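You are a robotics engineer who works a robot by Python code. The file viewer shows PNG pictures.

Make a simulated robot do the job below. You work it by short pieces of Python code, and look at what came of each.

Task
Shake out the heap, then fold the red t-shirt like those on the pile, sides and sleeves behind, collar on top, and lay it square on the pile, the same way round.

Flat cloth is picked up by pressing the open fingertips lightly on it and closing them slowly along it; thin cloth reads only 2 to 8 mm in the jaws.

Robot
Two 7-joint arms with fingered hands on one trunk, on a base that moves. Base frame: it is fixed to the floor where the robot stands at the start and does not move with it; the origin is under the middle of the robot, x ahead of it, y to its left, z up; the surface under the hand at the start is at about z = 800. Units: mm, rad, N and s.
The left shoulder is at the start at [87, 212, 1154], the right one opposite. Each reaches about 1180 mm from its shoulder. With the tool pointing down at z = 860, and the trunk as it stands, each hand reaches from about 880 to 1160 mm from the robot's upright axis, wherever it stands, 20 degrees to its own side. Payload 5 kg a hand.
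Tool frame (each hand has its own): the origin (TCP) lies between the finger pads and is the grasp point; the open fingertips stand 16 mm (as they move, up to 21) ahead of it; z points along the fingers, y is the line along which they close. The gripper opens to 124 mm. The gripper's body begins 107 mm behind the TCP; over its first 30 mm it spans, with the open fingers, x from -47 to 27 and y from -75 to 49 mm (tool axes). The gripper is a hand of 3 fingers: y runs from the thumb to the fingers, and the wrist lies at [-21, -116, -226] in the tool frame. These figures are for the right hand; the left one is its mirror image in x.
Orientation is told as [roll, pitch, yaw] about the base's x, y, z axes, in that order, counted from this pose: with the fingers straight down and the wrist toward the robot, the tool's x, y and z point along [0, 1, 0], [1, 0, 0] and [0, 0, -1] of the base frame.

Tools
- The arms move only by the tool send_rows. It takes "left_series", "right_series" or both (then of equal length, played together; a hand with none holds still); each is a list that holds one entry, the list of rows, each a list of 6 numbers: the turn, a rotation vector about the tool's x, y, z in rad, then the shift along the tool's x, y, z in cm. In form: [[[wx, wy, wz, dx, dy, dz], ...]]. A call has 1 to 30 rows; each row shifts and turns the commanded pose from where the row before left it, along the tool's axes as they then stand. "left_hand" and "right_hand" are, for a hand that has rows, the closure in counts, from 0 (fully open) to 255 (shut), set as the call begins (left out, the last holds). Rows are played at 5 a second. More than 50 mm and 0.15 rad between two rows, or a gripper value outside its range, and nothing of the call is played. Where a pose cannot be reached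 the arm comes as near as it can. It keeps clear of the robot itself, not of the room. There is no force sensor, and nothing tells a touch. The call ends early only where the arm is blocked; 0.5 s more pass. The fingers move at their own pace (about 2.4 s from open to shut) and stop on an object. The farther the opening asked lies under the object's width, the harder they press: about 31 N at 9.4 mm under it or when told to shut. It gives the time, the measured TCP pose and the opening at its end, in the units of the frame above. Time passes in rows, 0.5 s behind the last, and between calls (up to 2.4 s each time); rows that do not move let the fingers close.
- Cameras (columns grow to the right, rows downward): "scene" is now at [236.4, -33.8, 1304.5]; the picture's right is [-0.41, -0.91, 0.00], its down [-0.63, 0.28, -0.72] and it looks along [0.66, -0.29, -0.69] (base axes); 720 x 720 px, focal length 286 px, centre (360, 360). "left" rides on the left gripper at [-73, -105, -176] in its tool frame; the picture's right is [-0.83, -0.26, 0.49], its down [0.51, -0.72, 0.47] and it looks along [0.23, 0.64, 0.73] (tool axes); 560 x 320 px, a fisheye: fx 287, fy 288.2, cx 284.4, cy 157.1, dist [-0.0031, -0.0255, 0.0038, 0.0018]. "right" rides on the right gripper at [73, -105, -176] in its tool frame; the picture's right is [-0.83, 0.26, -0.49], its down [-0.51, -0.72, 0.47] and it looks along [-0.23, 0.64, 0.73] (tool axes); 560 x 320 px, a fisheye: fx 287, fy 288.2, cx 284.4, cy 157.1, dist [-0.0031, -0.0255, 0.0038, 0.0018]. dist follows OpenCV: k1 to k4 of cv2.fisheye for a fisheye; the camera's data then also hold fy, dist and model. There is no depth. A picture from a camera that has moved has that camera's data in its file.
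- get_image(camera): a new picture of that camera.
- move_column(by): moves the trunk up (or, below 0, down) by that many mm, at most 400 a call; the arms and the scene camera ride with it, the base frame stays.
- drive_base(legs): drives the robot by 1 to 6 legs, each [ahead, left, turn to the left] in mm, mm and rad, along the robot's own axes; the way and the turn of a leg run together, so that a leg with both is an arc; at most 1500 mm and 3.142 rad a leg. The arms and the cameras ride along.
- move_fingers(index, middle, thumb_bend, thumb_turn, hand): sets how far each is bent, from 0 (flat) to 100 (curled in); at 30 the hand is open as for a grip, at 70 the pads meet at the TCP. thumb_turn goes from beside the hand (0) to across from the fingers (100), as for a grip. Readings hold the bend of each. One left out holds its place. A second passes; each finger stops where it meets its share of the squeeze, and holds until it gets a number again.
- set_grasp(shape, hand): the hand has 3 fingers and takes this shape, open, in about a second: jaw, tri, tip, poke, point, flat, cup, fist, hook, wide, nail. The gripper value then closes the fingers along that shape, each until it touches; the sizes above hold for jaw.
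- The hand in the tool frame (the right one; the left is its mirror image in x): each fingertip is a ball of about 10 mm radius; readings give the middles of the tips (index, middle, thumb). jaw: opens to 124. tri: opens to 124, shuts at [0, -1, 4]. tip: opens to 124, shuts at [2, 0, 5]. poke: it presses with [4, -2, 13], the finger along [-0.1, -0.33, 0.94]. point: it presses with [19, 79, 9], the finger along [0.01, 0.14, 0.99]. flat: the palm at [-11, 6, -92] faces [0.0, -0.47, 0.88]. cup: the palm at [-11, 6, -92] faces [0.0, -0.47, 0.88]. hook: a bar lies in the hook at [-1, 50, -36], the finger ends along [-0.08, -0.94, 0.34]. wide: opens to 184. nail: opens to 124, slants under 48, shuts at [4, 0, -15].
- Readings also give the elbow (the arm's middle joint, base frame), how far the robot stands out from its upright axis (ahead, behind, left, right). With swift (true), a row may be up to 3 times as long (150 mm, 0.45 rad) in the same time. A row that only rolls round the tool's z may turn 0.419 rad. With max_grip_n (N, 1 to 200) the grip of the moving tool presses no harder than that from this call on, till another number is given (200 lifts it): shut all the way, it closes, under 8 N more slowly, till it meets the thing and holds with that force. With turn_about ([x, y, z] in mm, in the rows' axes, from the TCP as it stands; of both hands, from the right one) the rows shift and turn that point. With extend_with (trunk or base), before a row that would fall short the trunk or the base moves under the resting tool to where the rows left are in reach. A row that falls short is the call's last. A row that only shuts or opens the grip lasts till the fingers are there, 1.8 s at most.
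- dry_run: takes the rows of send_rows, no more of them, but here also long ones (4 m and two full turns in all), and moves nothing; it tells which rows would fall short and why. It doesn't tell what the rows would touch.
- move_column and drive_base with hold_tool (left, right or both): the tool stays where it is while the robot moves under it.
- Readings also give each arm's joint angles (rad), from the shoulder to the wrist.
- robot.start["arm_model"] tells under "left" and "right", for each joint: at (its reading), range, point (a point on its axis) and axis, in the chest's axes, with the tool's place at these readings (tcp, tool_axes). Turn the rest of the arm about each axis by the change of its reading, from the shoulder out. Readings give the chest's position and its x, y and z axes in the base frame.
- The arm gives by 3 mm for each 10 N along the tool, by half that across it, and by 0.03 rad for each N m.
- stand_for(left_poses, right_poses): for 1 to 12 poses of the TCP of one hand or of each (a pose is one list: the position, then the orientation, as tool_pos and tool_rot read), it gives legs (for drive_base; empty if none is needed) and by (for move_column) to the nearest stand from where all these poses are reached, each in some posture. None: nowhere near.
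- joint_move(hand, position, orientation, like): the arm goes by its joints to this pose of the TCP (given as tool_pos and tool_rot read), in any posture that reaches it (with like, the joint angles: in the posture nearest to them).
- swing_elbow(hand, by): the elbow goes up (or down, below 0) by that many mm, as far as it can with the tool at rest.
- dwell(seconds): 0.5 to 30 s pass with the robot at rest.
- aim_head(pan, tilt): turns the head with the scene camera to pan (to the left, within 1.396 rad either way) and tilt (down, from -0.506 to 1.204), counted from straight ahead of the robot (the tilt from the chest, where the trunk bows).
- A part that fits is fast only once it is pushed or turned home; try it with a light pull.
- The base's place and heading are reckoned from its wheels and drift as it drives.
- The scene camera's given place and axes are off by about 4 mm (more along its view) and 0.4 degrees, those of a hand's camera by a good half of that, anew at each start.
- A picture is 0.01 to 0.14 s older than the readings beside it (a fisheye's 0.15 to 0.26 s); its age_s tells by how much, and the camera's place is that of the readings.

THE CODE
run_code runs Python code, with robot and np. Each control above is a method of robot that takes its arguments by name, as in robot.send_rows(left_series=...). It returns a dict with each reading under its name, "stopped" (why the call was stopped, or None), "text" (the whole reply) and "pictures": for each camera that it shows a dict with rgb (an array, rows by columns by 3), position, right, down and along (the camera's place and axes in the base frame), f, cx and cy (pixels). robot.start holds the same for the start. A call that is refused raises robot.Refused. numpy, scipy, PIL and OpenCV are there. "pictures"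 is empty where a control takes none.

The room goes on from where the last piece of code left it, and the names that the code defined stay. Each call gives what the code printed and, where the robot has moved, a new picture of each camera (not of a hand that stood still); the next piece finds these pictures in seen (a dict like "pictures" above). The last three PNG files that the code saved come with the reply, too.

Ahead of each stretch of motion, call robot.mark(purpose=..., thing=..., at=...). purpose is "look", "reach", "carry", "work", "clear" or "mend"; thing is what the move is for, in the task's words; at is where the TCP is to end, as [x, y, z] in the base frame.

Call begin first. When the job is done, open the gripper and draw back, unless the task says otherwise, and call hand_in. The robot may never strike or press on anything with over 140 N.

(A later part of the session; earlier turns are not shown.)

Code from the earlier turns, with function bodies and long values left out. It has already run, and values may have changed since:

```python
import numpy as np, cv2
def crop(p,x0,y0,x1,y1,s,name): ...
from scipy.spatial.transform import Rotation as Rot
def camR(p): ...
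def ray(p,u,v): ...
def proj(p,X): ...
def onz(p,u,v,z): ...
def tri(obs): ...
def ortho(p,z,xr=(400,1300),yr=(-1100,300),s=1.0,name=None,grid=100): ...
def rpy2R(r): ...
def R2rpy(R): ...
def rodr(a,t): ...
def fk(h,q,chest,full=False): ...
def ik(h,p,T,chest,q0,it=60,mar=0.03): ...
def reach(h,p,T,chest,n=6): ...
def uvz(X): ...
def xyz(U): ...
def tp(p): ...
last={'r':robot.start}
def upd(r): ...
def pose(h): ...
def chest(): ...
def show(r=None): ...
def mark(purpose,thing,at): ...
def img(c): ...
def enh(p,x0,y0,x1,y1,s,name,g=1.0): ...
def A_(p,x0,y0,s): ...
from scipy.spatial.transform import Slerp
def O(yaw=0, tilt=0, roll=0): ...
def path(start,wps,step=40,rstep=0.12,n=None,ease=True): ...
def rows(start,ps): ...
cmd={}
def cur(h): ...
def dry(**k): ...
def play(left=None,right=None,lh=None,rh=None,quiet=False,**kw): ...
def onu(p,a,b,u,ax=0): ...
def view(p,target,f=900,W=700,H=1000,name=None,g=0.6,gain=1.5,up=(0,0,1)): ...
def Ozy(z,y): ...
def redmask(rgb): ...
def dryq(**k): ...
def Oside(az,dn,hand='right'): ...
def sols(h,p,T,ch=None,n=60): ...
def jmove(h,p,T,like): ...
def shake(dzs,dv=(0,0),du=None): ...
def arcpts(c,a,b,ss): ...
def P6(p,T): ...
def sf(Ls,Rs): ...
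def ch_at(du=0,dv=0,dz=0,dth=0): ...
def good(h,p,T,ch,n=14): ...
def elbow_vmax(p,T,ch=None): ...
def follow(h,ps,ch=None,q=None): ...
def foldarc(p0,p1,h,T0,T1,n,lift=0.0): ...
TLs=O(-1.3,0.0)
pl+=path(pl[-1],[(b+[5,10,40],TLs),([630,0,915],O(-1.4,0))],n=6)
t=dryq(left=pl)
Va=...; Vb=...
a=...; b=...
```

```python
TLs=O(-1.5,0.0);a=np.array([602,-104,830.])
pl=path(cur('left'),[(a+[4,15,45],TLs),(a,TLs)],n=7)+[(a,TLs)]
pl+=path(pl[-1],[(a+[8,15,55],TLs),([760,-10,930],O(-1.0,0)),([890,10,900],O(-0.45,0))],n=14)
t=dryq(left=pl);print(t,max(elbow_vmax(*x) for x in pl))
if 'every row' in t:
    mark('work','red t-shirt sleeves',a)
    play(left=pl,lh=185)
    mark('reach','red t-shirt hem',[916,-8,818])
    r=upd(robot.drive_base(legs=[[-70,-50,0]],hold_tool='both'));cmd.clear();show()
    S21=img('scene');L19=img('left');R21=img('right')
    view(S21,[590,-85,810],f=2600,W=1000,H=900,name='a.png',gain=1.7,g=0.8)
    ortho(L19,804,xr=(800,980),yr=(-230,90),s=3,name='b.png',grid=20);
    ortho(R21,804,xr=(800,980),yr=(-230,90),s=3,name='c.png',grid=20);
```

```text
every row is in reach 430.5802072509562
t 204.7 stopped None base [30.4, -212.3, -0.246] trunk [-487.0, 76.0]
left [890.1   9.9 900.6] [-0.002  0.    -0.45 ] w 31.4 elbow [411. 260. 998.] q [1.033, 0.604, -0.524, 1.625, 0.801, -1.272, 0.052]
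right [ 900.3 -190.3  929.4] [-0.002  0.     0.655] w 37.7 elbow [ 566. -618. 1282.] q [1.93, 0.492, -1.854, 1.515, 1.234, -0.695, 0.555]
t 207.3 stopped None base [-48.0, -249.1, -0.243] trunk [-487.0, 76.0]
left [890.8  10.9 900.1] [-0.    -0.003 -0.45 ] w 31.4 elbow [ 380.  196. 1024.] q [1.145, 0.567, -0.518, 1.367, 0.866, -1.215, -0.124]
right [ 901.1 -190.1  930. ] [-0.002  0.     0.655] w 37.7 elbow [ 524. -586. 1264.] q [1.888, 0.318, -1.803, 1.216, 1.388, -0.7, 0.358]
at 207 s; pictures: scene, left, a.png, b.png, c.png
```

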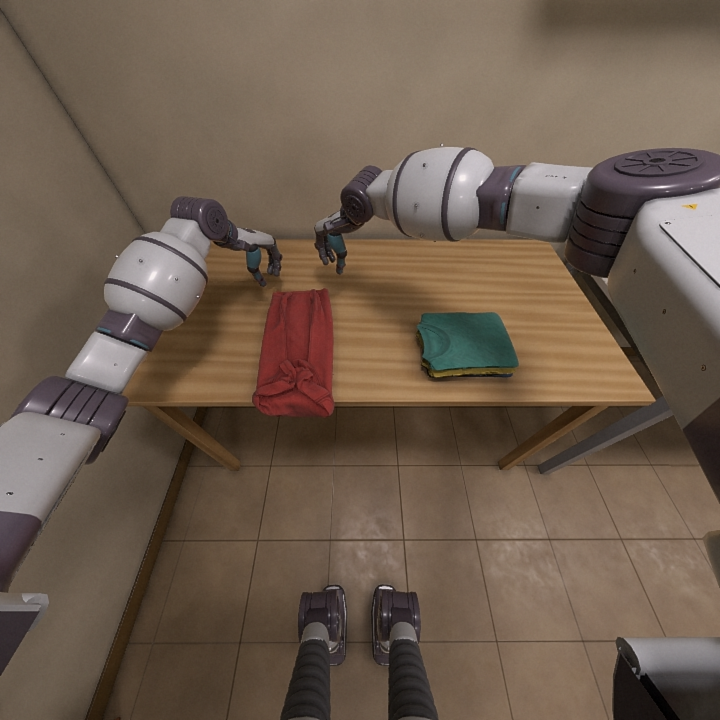

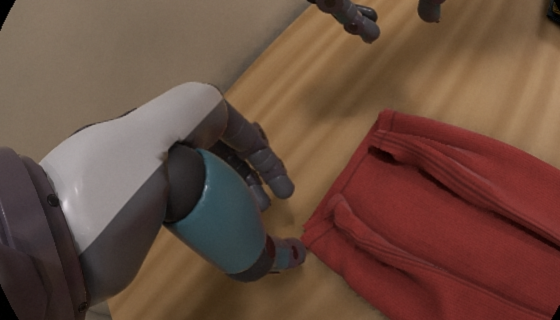

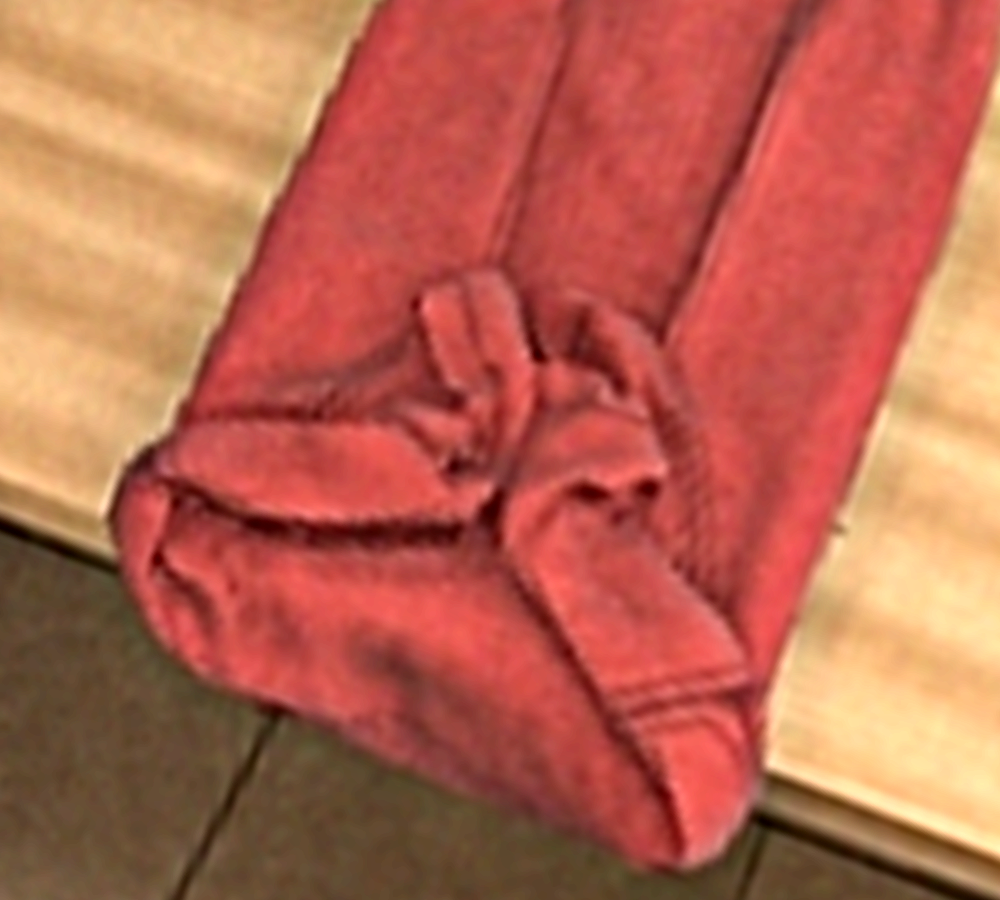

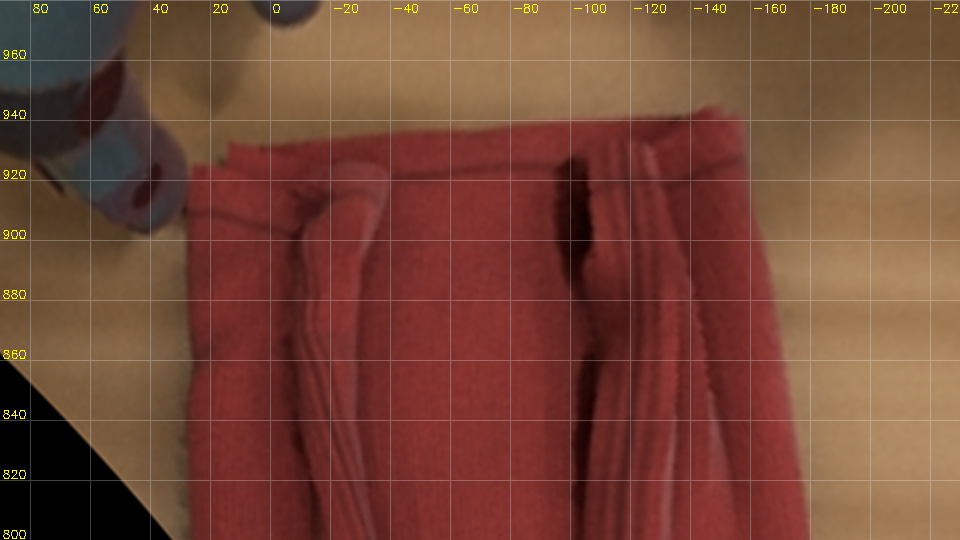

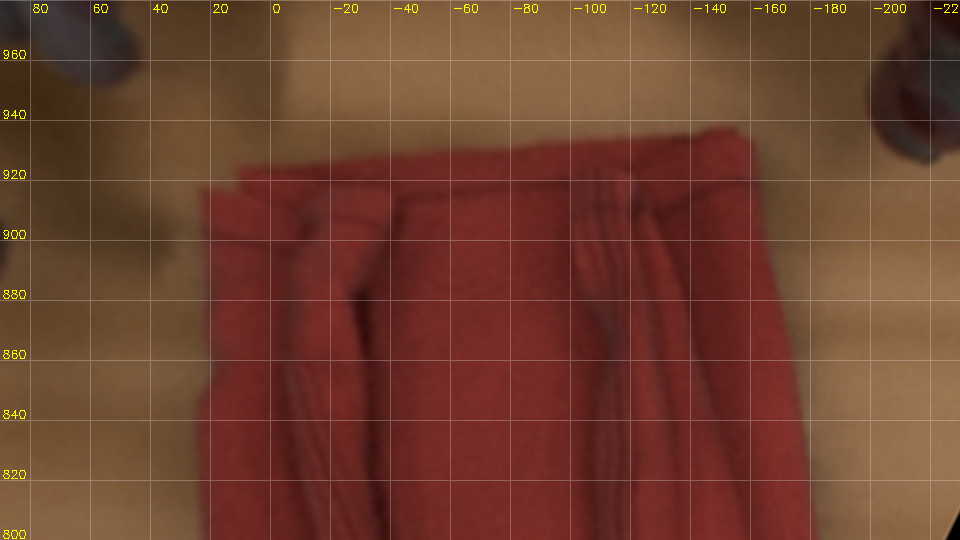

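```python
gL=np.array([918,-5,817.5]);TLg=O(-0.42,-0.04)
gR=np.array([920,-133,814.5]);TRg=O(0.52,-0.04)
pl=path(cur('left'),[(gL+[0,2,26],TLg)],n=5);pl+=path(pl[-1],[(gL,TLg)],n=3)
pr=path(cur('right'),[(gR+[0,-2,26],TRg)],n=5);pr+=path(pr[-1],[(gR,TRg)],n=3)
eL=np.array([515,-24,842.]);eR=np.array([510,-157,838.]);TLe,TRe=O(-0.5,0.35),O(0.5,0.35)
fl=foldarc(gL+[-12,5,4],eL,135,TLg,TLe,20);fr=foldarc(gR+[-12,-6,4],eR,135,TRg,TRe,20)
t=dryq(left=pl+fl,right=pr+fr);print(t,max(elbow_vmax(*x) for x in pl+fl))
o,q=follow('left',pl+fl);print([x[0].tolist() for x in o[::3]],q.round(2))
if 'every row' in t:
    mark('reach','red t-shirt hem',gL)
    play(left=pl,right=pr,lh=181,rh=181)
    L20=img('left');R22=img('right')
    enh(L20,220,140,400,300,5,'a.png',0.6);enh(R22,190,130,370,310,5,'b.png',0.6)
```

```text
every row is in reach 425.3781498324619
[[383.0, 191.0, 1023.0], [397.0, 167.0, 1020.0], [399.0, 156.0, 1015.0], [383.0, 178.0, 1012.0], [357.0, 210.0, 1011.0], [299.0, 257.0, 1004.0], [207.0, 309.0, 1002.0], [103.0, 339.0, 1008.0], [26.0, 336.0, 1006.0], [-11.0, 323.0, 996.0]] [-0.01  0.87 -0.1   2.33  0.58 -0.69  0.2 ]
t 209.3 stopped None base [-48.2, -249.2, -0.243] trunk [-487.0, 76.0]
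left [917.8  -5.6 821.2] [ 0.002  0.035 -0.424] w 34.8 elbow [ 398.  154. 1013.] q [1.159, 0.469, -0.562, 1.162, 0.81, -1.112, -0.168]
right [ 919.4 -133.7  815.5] [0.002 0.038 0.524] w 38.1 elbow [ 529. -486. 1195.] q [1.744, 0.103, -1.84, 0.913, 1.312, -0.654, 0.468]
at 209 s; pictures: scene, right, left, a.png, b.png
```

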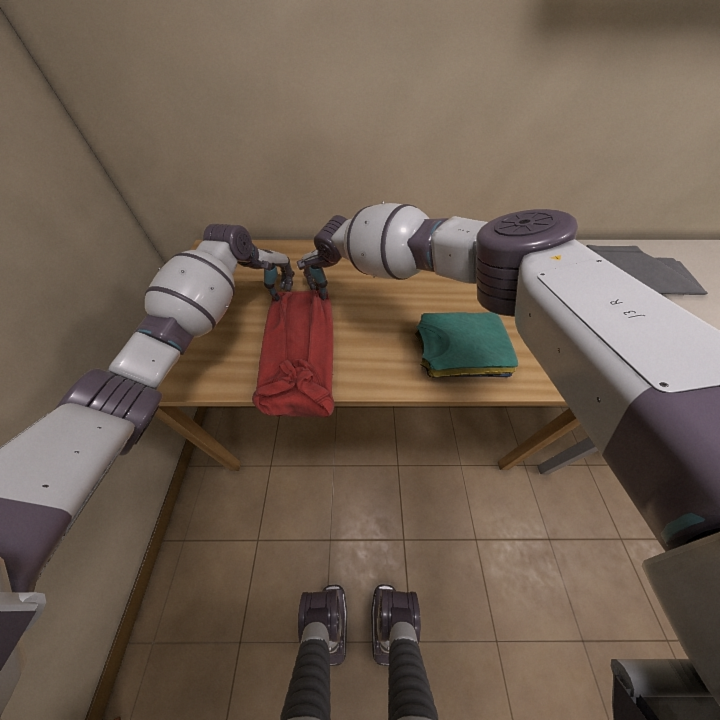

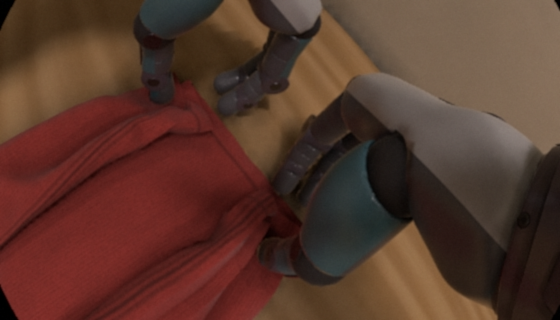

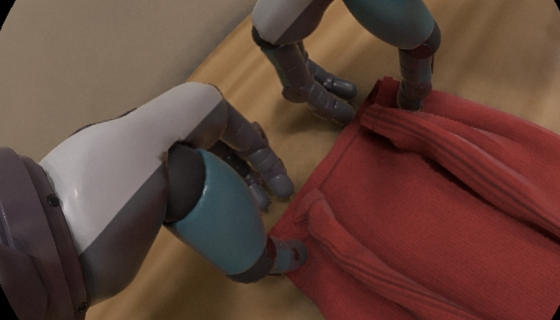

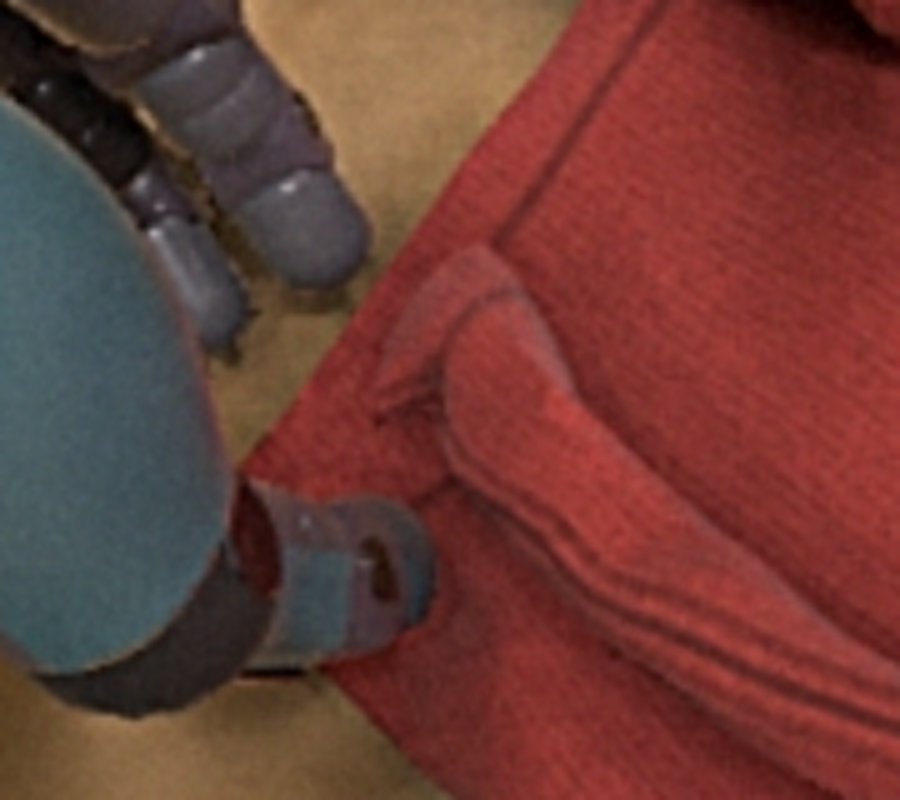

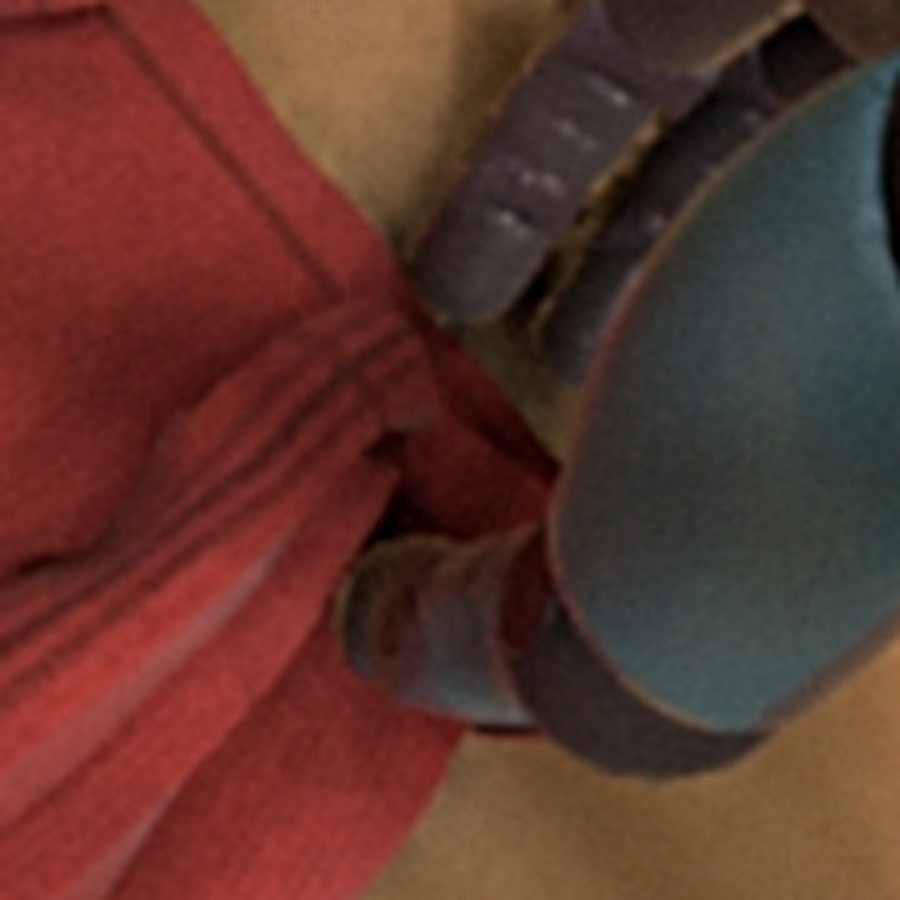

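```python
mark('work','red t-shirt hem',eR)
cL=gL+[-11,5,0.5];cR=gR+[-11,-6,-1.5]
pl=path(cur('left'),[(cL,TLg)],n=5,ease=False);pr=[(gR+[0,0,-2],TRg)]+path((gR+[0,0,-2],TRg),[(cR,TRg)],n=4,ease=False)
play(left=pl+[pl[-1]]*4,right=pr+[pr[-1]]*4,lh=255,rh=255)
fl=foldarc(cL+[0,0,4],eL,140,TLg,TLe,20);fr=foldarc(cR+[0,0,4],eR,140,TRg,TRe,20)
if last['r']['left_width']<12 and last['r']['right_width']<12:
    play(left=fl[:9],right=fr[:9])
```

```text
t 211.5 stopped None base [-48.2, -249.2, -0.245] trunk [-487.0, 76.0]
left [906.6  -1.5 821.3] [-0.002  0.042 -0.424] w 0.0 elbow [ 390.  163. 1009.] q [1.14, 0.489, -0.557, 1.201, 0.813, -1.127, -0.154]
right [ 908.6 -138.9  816.1] [0.002 0.038 0.524] w 0.0 elbow [ 530. -501. 1198.] q [1.752, 0.134, -1.848, 0.977, 1.272, -0.658, 0.524]
t 214.6 stopped None base [-48.1, -249.2, -0.243] trunk [-487.0, 76.0]
left [748.5  -9.4 967.5] [-0.004 -0.133 -0.459] w 0.0 elbow [ 273.  274. 1001.] q [0.881, 0.754, -0.375, 1.922, 0.867, -1.248, 0.119]
right [ 747.7 -145.2  963.7] [-0.002 -0.128  0.512] w 0.0 elbow [ 507. -643. 1285.] q [1.936, 0.442, -1.827, 1.801, 0.766, -0.895, 1.196]
at 215 s; pictures: scene, right, left
```

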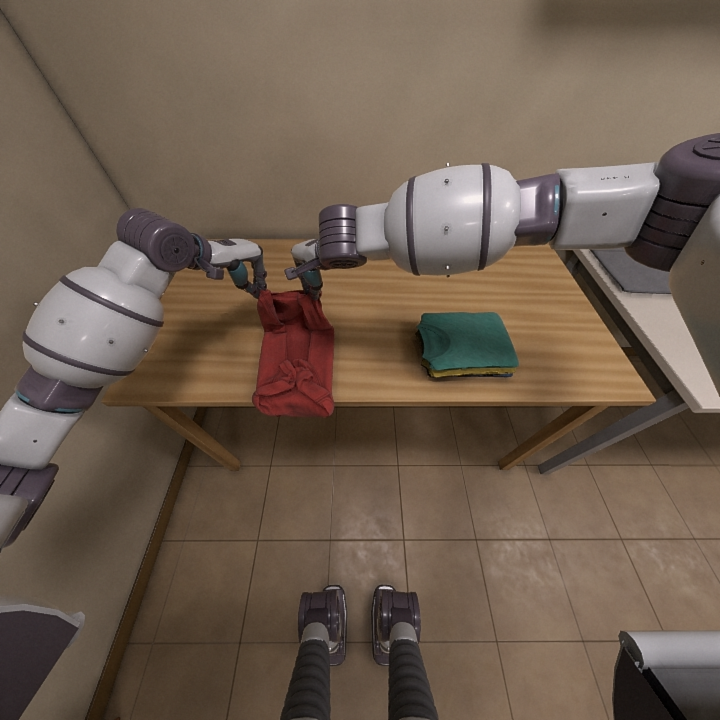

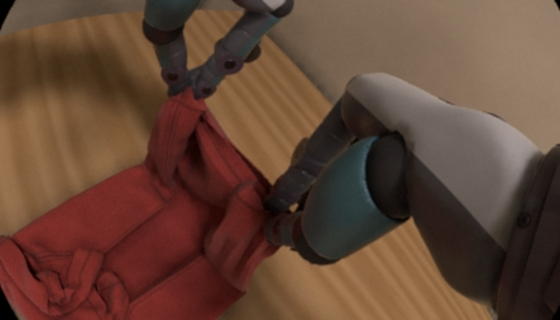

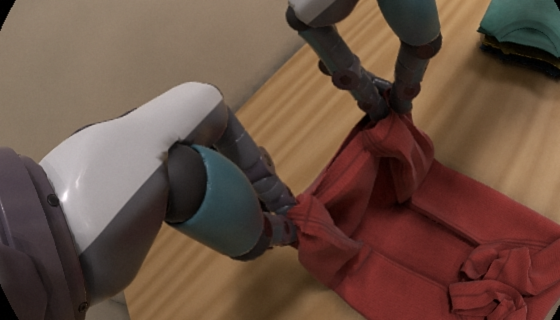

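```python
L21=img('left');R23=img('right');enh(L21,260,60,480,320,4,'a.png',0.6);enh(R23,100,60,340,320,4,'b.png',0.6)
def fingerpose(F,yaw,tilt,half):   # TCP such that the two fingers' middles are at F
    T=O(yaw,tilt);return np.array(F,float)-T@[0,half,5],T
def chain(h):
    s=-1 if h=='left' else 1;v=-22 if h=='left' else -160
    a=(fl if h=='left' else fr)[9:]
    F=[538,v,828]
    b=path(a[-1],[fingerpose(F,0.5*s,0.1,42)],n=4);b+=path(b[-1],[fingerpose(F,0.5*s,0.95,42)],n=7);b+=path(b[-1],[fingerpose(F,0.5*s,0.6,10)],n=5)
    return a+b
for dv in [0,-60,-100]:
    ch=ch_at(0,dv);q=np.array(last['r']['left_joint angles'])
    o,q=follow('left',[cur('left')]*3+chain('left'),ch,q);print(dv,[x[0].tolist() for x in o[12::3]],max(x[1] for x in o))
print(dryq(left=chain('left'),right=chain('right')))
```

```text
0 [[-5.0, 323.0, 995.0], [8.0, 332.0, 1003.0], [4.0, 337.0, 1011.0], [-68.0, 315.0, 1007.0], [-68.0, 308.0, 999.0], [-65.0, 308.0, 998.0]] 0.0
-60 [[-33.0, 275.0, 1019.0], [-21.0, 283.0, 1026.0], [-24.0, 288.0, 1033.0], [-65.0, 292.0, 1058.0], [-15.0, 317.0, 1079.0], [-34.0, 312.0, 1078.0]] 0.001
-100 [[-49.0, 238.0, 1030.0], [-37.0, 246.0, 1036.0], [-41.0, 249.0, 1042.0], [-10.0, 309.0, 1155.0], [10.0, 300.0, 1120.0], [16.0, 313.0, 1156.0]] 0.001
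every row is in reach
at 218 s; pictures: scene, a.png, b.png
```

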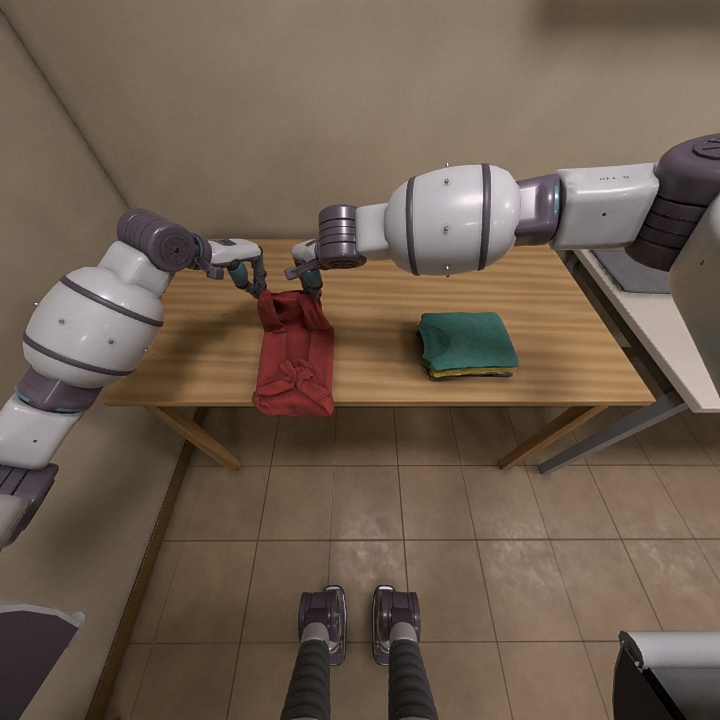

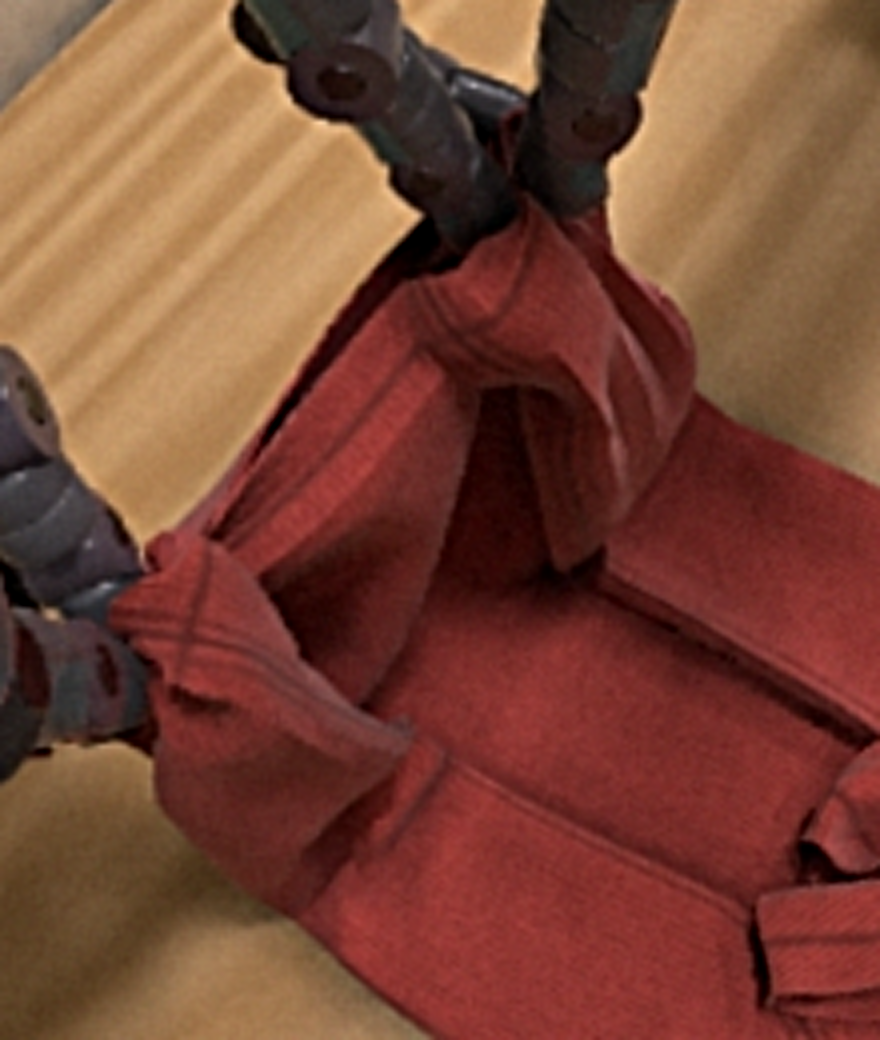

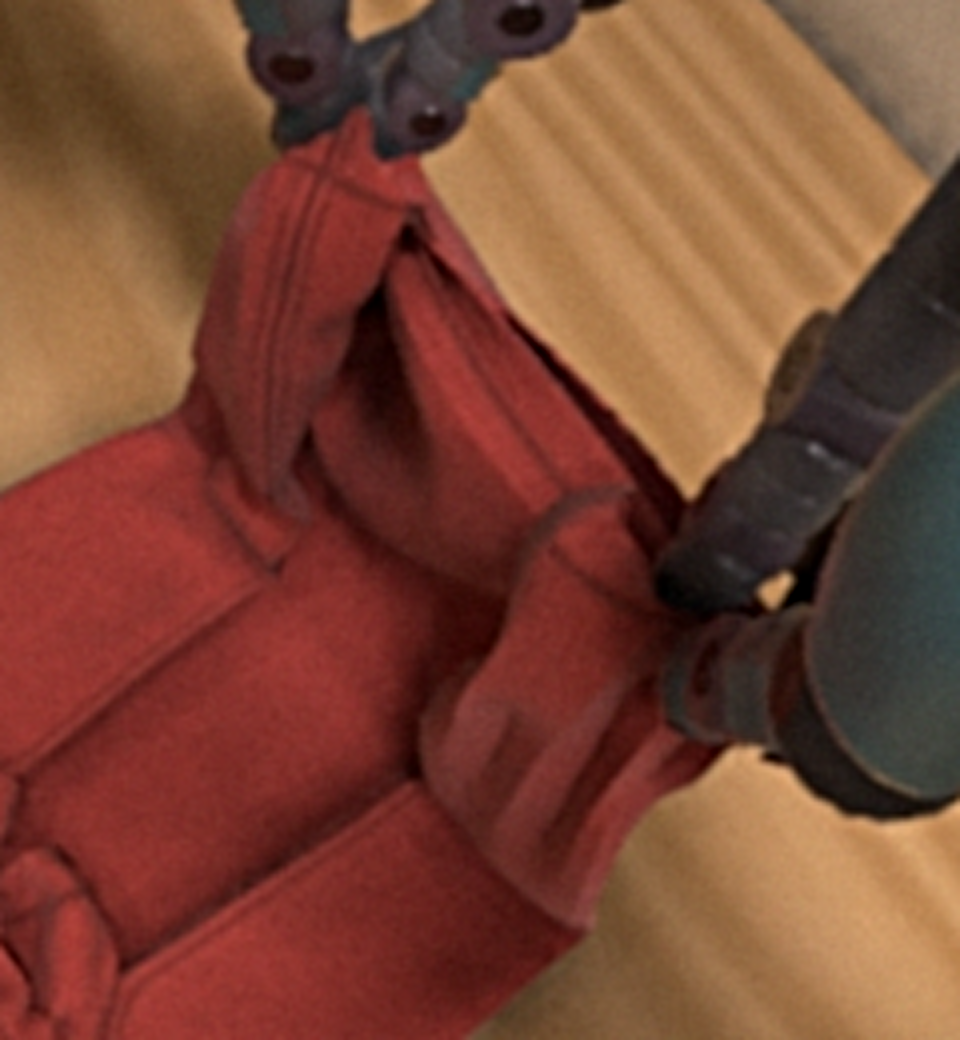

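```python
def chain(h,yw,tl=0.95):
    v=-22 if h=='left' else -160
    e=eL if h=='left' else eR;c=(cL if h=='left' else cR)+[0,0,4]
    arc=foldarc(c,e,140,O(0),O(0),20)[9:]
    sl=Slerp([0,1],Rot.from_matrix([cur(h)[1],O(yw,0.35)]))
    a=[(p,sl(min(1,(i+1)/9)).as_matrix()) for i,(p,_) in enumerate(arc)]
    F=[538,v,828]
    b=path(a[-1],[fingerpose(F,yw,0.1,42)],n=4);b+=path(b[-1],[fingerpose(F,yw,tl,42)],n=7);b+=path(b[-1],[fingerpose(F,yw,0.6,10)],n=5)
    return a+b
for yw in [-0.35,-0.2,-0.05]:
  for du,dv in [(0,0),(0,-60),(-40,-60)]:
    ch=ch_at(du,dv);q=np.array(last['r']['left_joint angles'])
    o,q=follow('left',[cur('left')]*3+chain('left',yw),ch,q);E=np.array([x[0] for x in o]);print(yw,du,dv,E[E[:,0]<70][:,1].max(),E[-1],max(x[1] for x in o))
  for yr in [0.5,0.7,0.85]: print('   ',yr,dryq(left=chain('left',yw),right=chain('right',yr))[:150])
```

```text
-0.35 0 0 327.0 [-78. 261. 955.] 0.0
-0.35 0 -60 293.0 [-94. 216. 977.] 0.0
-0.35 -40 -60 284.0 [-94. 221. 964.] 0.0
    0.5 every row is in reach
    0.7 every row is in reach
    0.85 every row is in reach
-0.2 0 0 306.0 [-90. 228. 934.] 0.0
-0.2 0 -60 286.0 [-111.  172.  947.] 0.0
-0.2 -40 -60 278.0 [-108.  182.  936.] 0.0
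    0.5 every row is in reach
    0.7 every row is in reach
    0.85 every row is in reach
-0.05 0 0 292.0 [-85. 219. 925.] 0.0
-0.05 0 -60 278.0 [-117.  142.  929.] 0.0
-0.05 -40 -60 270.0 [-112.  156.  919.] 0.0
    0.5 every row is in reach
    0.7 every row is in reach
    0.85 every row is in reach
at 221 s; pictures: scene
```

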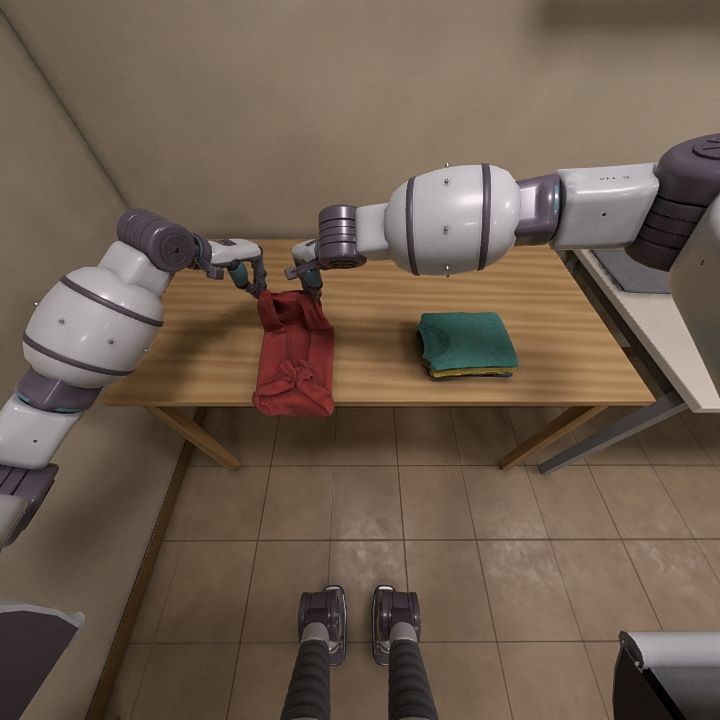

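```python
mark('work','red t-shirt hem',eR)
r=upd(robot.drive_base(legs=[[0,-70,0]],hold_tool='both'));cmd.clear();show()
eL=np.array([522,-22,846.]);eR=np.array([518,-158,842.])
pl=chain('left',-0.35)[:11];pr=chain('right',0.45)[:11]
o,q=follow('left',pl);print([x[0].tolist() for x in o[::2]])
t=dryq(left=pl,right=pr);print(t)
if 'every row' in t and not r['stopped']:
    play(left=pl,right=pr);print(last['r']['stands out'])
    S22=img('scene');L22=img('left');R24=img('right')
    ortho(S22,820,xr=(420,800),yr=(-280,100),s=2.5,name='a.png',grid=50);
    enh(L22,250,60,560,320,3,'b.png',0.6);enh(R24,0,60,340,320,3,'c.png',0.6)
```

```text
t 223.3 stopped None base [-64.4, -316.0, -0.247] trunk [-487.0, 76.0]
left [747.2  -9.1 967.4] [-0.005 -0.133 -0.461] w 0.0 elbow [ 245.  236. 1021.] q [0.833, 0.841, -0.302, 1.869, 0.984, -1.194, 0.012]
right [ 746.7 -144.5  963.6] [-0.002 -0.128  0.51 ] w 0.0 elbow [ 526. -650. 1280.] q [1.922, 0.304, -1.81, 1.712, 0.77, -0.935, 1.229]
[[215.0, 252.0, 1023.0], [140.0, 280.0, 1030.0], [67.0, 286.0, 1029.0], [5.0, 271.0, 1013.0], [-39.0, 246.0, 995.0], [-52.0, 236.0, 988.0]]
every row is in reach
t 226.7 stopped None base [-64.4, -316.2, -0.247] trunk [-487.0, 76.0]
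left [523.4 -23.3 845.4] [-0.002 -0.351 -0.345] w 0.0 elbow [-52. 229. 982.] q [-0.101, 0.778, 0.105, 2.307, 0.618, -0.721, 0.15]
right [ 519.4 -158.7  841.6] [-0.005 -0.347  0.454] w 0.0 elbow [ 493. -663. 1137.] q [1.618, 0.328, -1.998, 2.159, -0.01, -1.391, 1.735]
[580.0, 260.0, 640.0, 420.0]
at 227 s; pictures: scene, right, left, a.png, b.png, c.png
```

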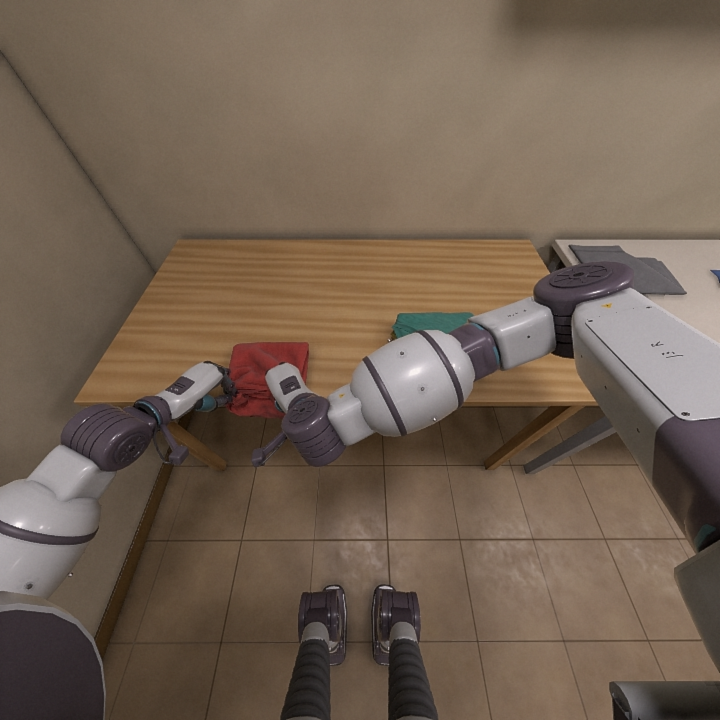

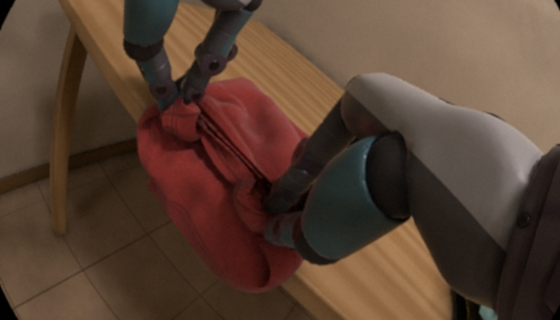

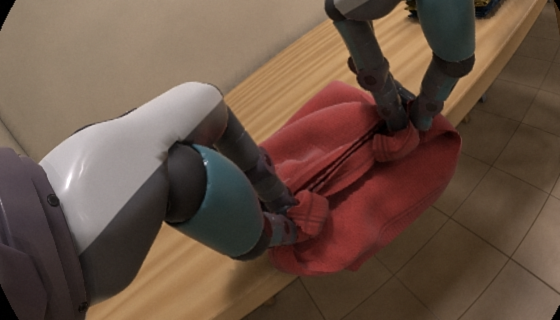

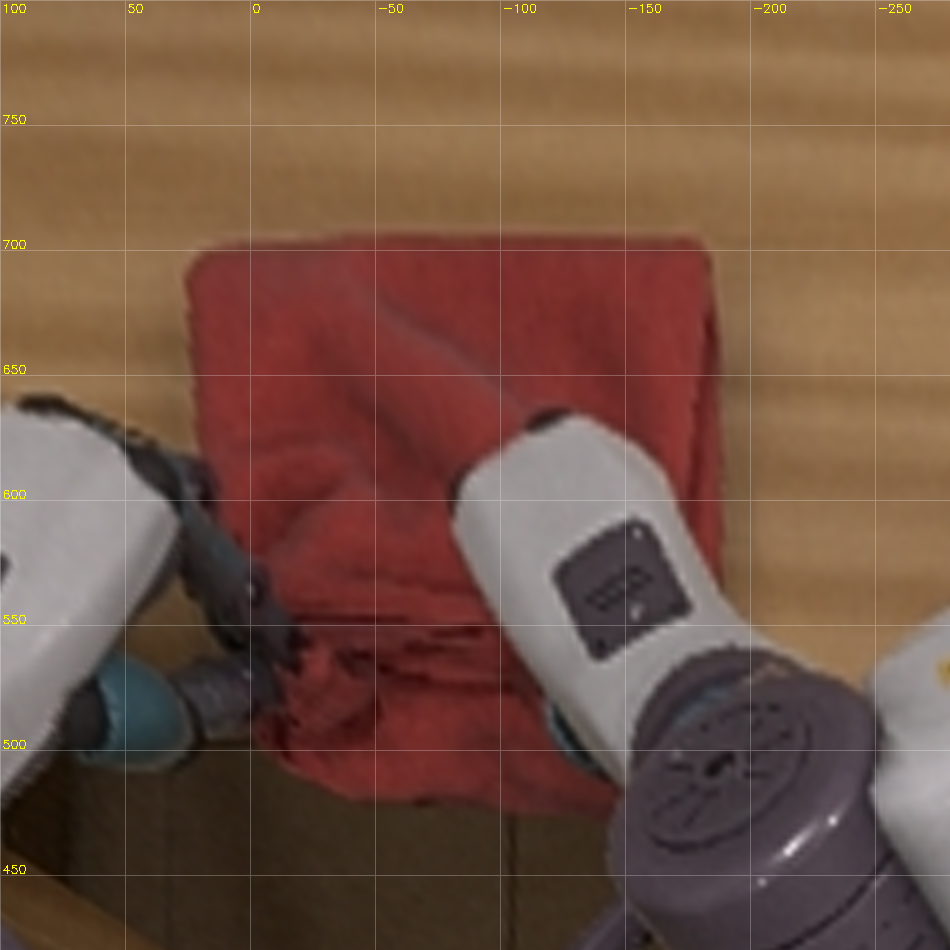

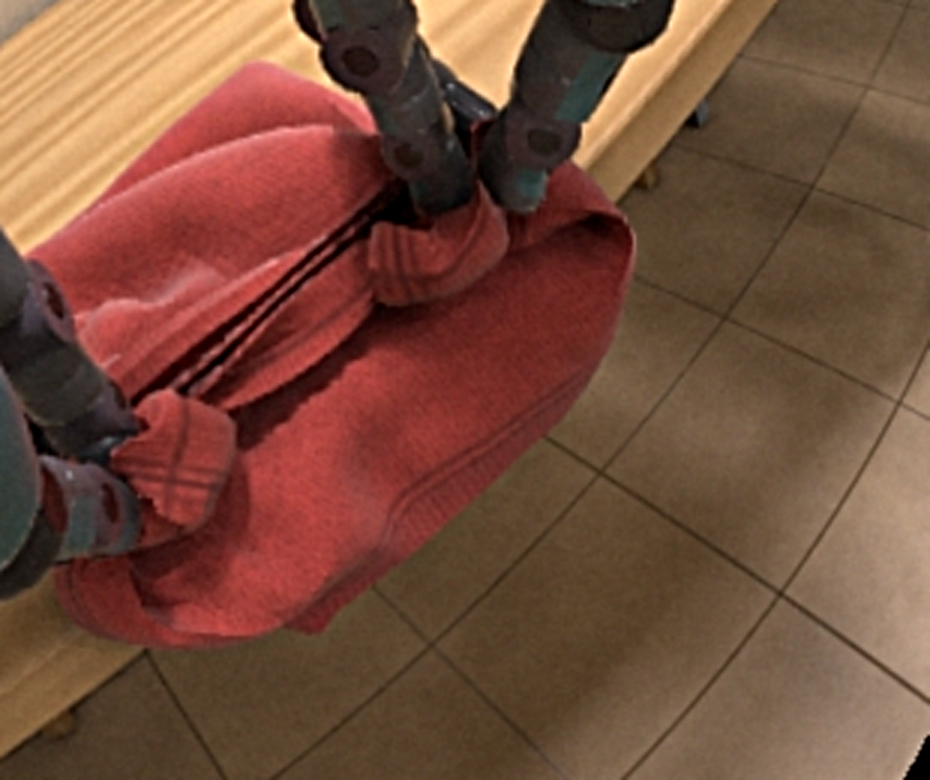

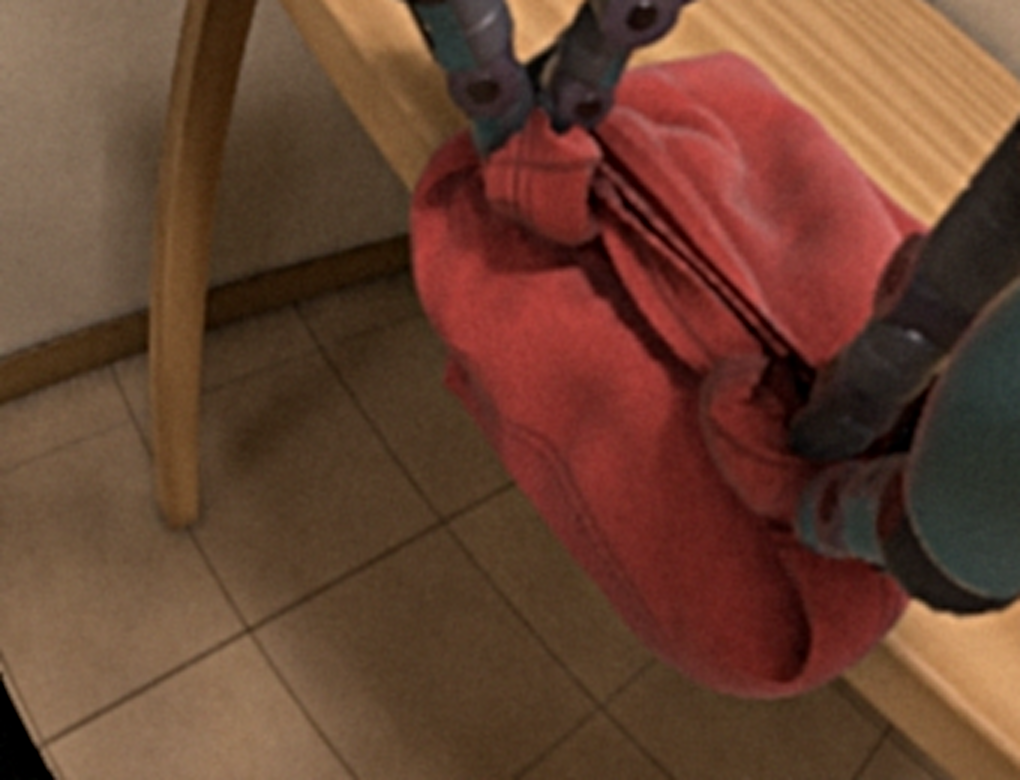

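```python
S22=img('scene');L22=img('left');R24=img('right')
VL=view(L22,[505,-95,805],f=1100,W=1100,H=800,name='a.png',gain=1.7)
VR=view(R24,[505,-95,805],f=1100,W=1100,H=800,name='b.png',gain=1.9)
print(L22['position'],R24['position'])
```

```text
[349.49613458 -38.39989472 975.7       ] [ 344.26383807 -162.79391818  969.8       ]
at 227 s; pictures: a.png, b.png
```

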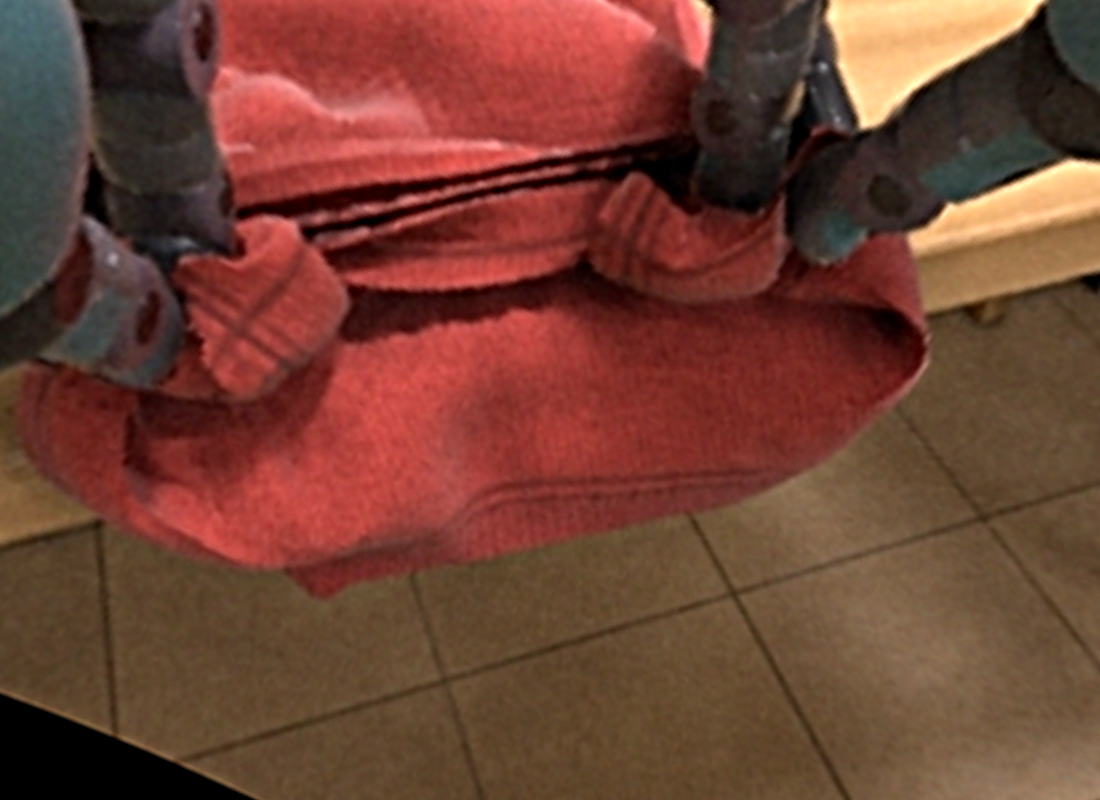

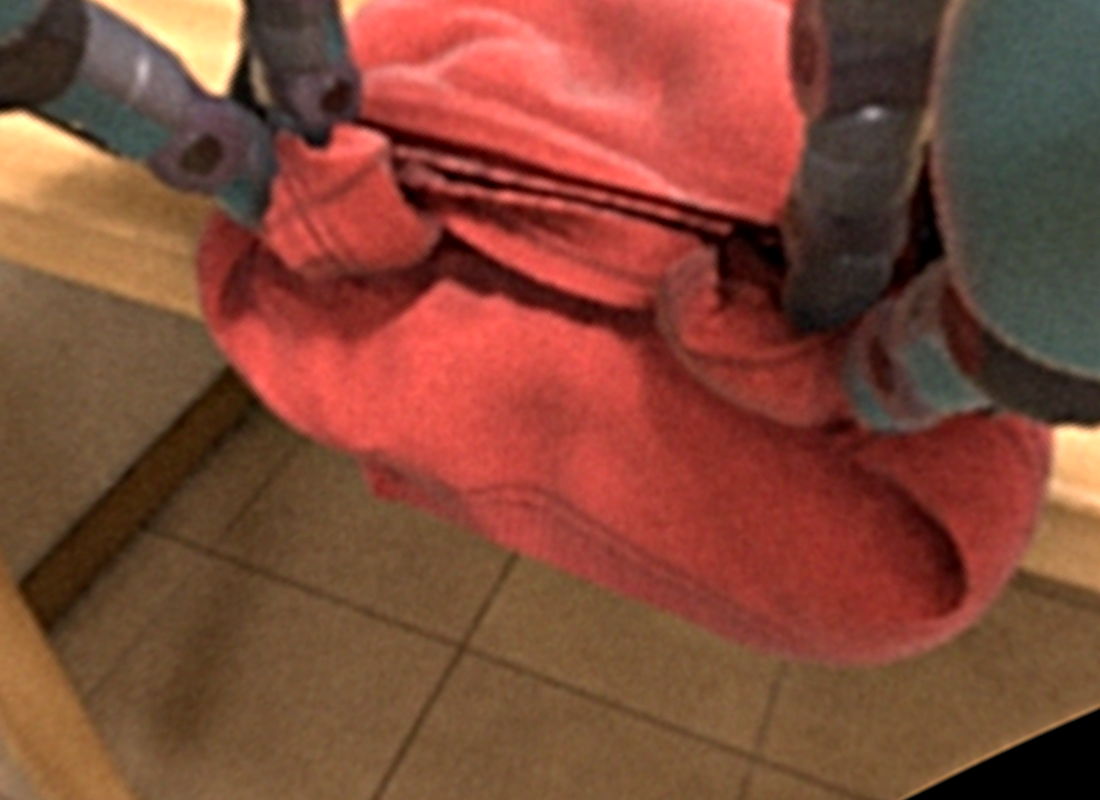

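```python
for n,a,b in [('collar tip L',(322,597),(378,498)),('seam bump',(485,492),(522,487)),('right corner',(922,345),(962,605)),('L flap cross',(240,326),(305,205)),('R flap corner',(635,175),(710,250)),('left crease',(128,462),(222,315)),('neck seam R',(790,472),(815,650))]:
    print(n,tri([(VL,*a),(VR,*b)]))
print('edge',onz(VL,1000,238,800).round(),onz(VR,100,210,800).round(),onz(VR,1075,500,800).round())
print('edge low',onu(VL,1000,297,527).round(),onu(VR,100,290,527).round())
```

```text
collar tip L (array([517.1, -38.1, 738.4]), [np.float64(2.1), np.float64(2.1)])
seam bump (array([517.3, -82.7, 761.7]), [np.float64(2.0), np.float64(2.0)])
right corner (array([ 496.8, -187. ,  794.9]), [np.float64(3.2), np.float64(3.2)])
L flap cross (array([509.7, -36.3, 838.9]), [np.float64(1.4), np.float64(1.4)])
R flap corner (array([ 525.6, -121.9,  841. ]), [np.float64(1.9), np.float64(1.9)])
left crease (array([508.9,  -8.8, 806. ]), [np.float64(5.8), np.float64(5.8)])
neck seam R (array([ 504.4, -162.9,  752.1]), [np.float64(1.5), np.float64(1.5)])
edge [ 525. -226.  800.] [532.  51. 800.] [ 524. -204.  800.]
edge low [ 527. -237.  775.] [527.  56. 774.]
at 227 s; pictures: none, as the robot has not moved
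```

```python
def thumbpose(Th,yaw,tilt,half):
    T=O(yaw,tilt);return np.array(Th,float)-T@[0,-half,4],T
def regrip(h,yw,tl=1.0):
    s=1 if h=='left' else -1;v0=-8 if h=='left' else -183
    p,T=cur(h);d=np.array([np.cos(yw),np.sin(yw),0])
    a=path((p,T),[(p+[-15,0,-5],T)],n=3)
    p1=a[-1][0]
    b=[(p1+[-2,0,2],T),(p1+[-4,0,6],T),(p1+[-6,s*3,12],T)]
    ent=np.array([514,v0,774.])
    b+=path(b[-1],[thumbpose(ent-d*52+[0,0,55],yw*0.85,0.65,47),thumbpose(ent-d*40+[0,0,-2],yw,tl,47)],n=10)
    c=path(b[-1],[thumbpose(ent,yw,tl,47)],n=4)
    e=path(c[-1],[thumbpose(ent+[0,-s*8,12],yw,tl,26),thumbpose(ent+[-1,-s*12,25],yw,tl,10)],n=6)
    return a,b,c,e
for yl,yr in [(-1.0,1.0),(-0.85,0.9)]:
    A=sum(regrip('left',yl),[]);B=sum(regrip('right',yr),[])
    o,q=follow('left',A);print([x[0].tolist() for x in o[::3]],q.round(2),max(x[1] for x in o),max(elbow_vmax(*x) for x in A))
    o,q=follow('right',B);print([x[0].tolist() for x in o[::5]],q.round(2),max(x[1] for x in o))
    print(dryq(left=A,right=B))
```

```text
[[-59.0, 230.0, 986.0], [-72.0, 229.0, 990.0], [-71.0, 261.0, 1029.0], [58.0, 366.0, 1250.0], [140.0, 362.0, 1281.0], [342.0, 280.0, 1276.0], [365.0, 263.0, 1277.0], [409.0, 223.0, 1279.0], [410.0, 221.0, 1279.0]] [-1.15  2.31  0.02  1.74  1.33  1.56 -0.12] 0.008 367.7251642103278
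[[492.0, -662.0, 1134.0], [492.0, -662.0, 1133.0], [454.0, -772.0, 1160.0], [395.0, -796.0, 1076.0], [411.0, -767.0, 1069.0], [407.0, -771.0, 1066.0]] [ 1.39  0.57 -2.07  1.91 -1.42 -0.86  2.34] 0.0
every row is in reach
[[-59.0, 230.0, 986.0], [-72.0, 229.0, 990.0], [-75.0, 255.0, 1023.0], [0.0, 351.0, 1189.0], [178.0, 355.0, 1306.0], [349.0, 275.0, 1277.0], [376.0, 253.0, 1278.0], [415.0, 216.0, 1280.0], [417.0, 214.0, 1280.0]] [-1.15  2.23  0.07  1.81  1.41  1.5  -0.21] 0.031 367.82283426067886
[[492.0, -662.0, 1134.0], [492.0, -662.0, 1133.0], [456.0, -762.0, 1152.0], [408.0, -778.0, 1077.0], [423.0, -751.0, 1072.0], [419.0, -754.0, 1068.0]] [ 1.42  0.53 -2.13  1.93 -1.29 -1.    2.24] 0.0
every row is in reach
at 227 s; pictures: scene
```

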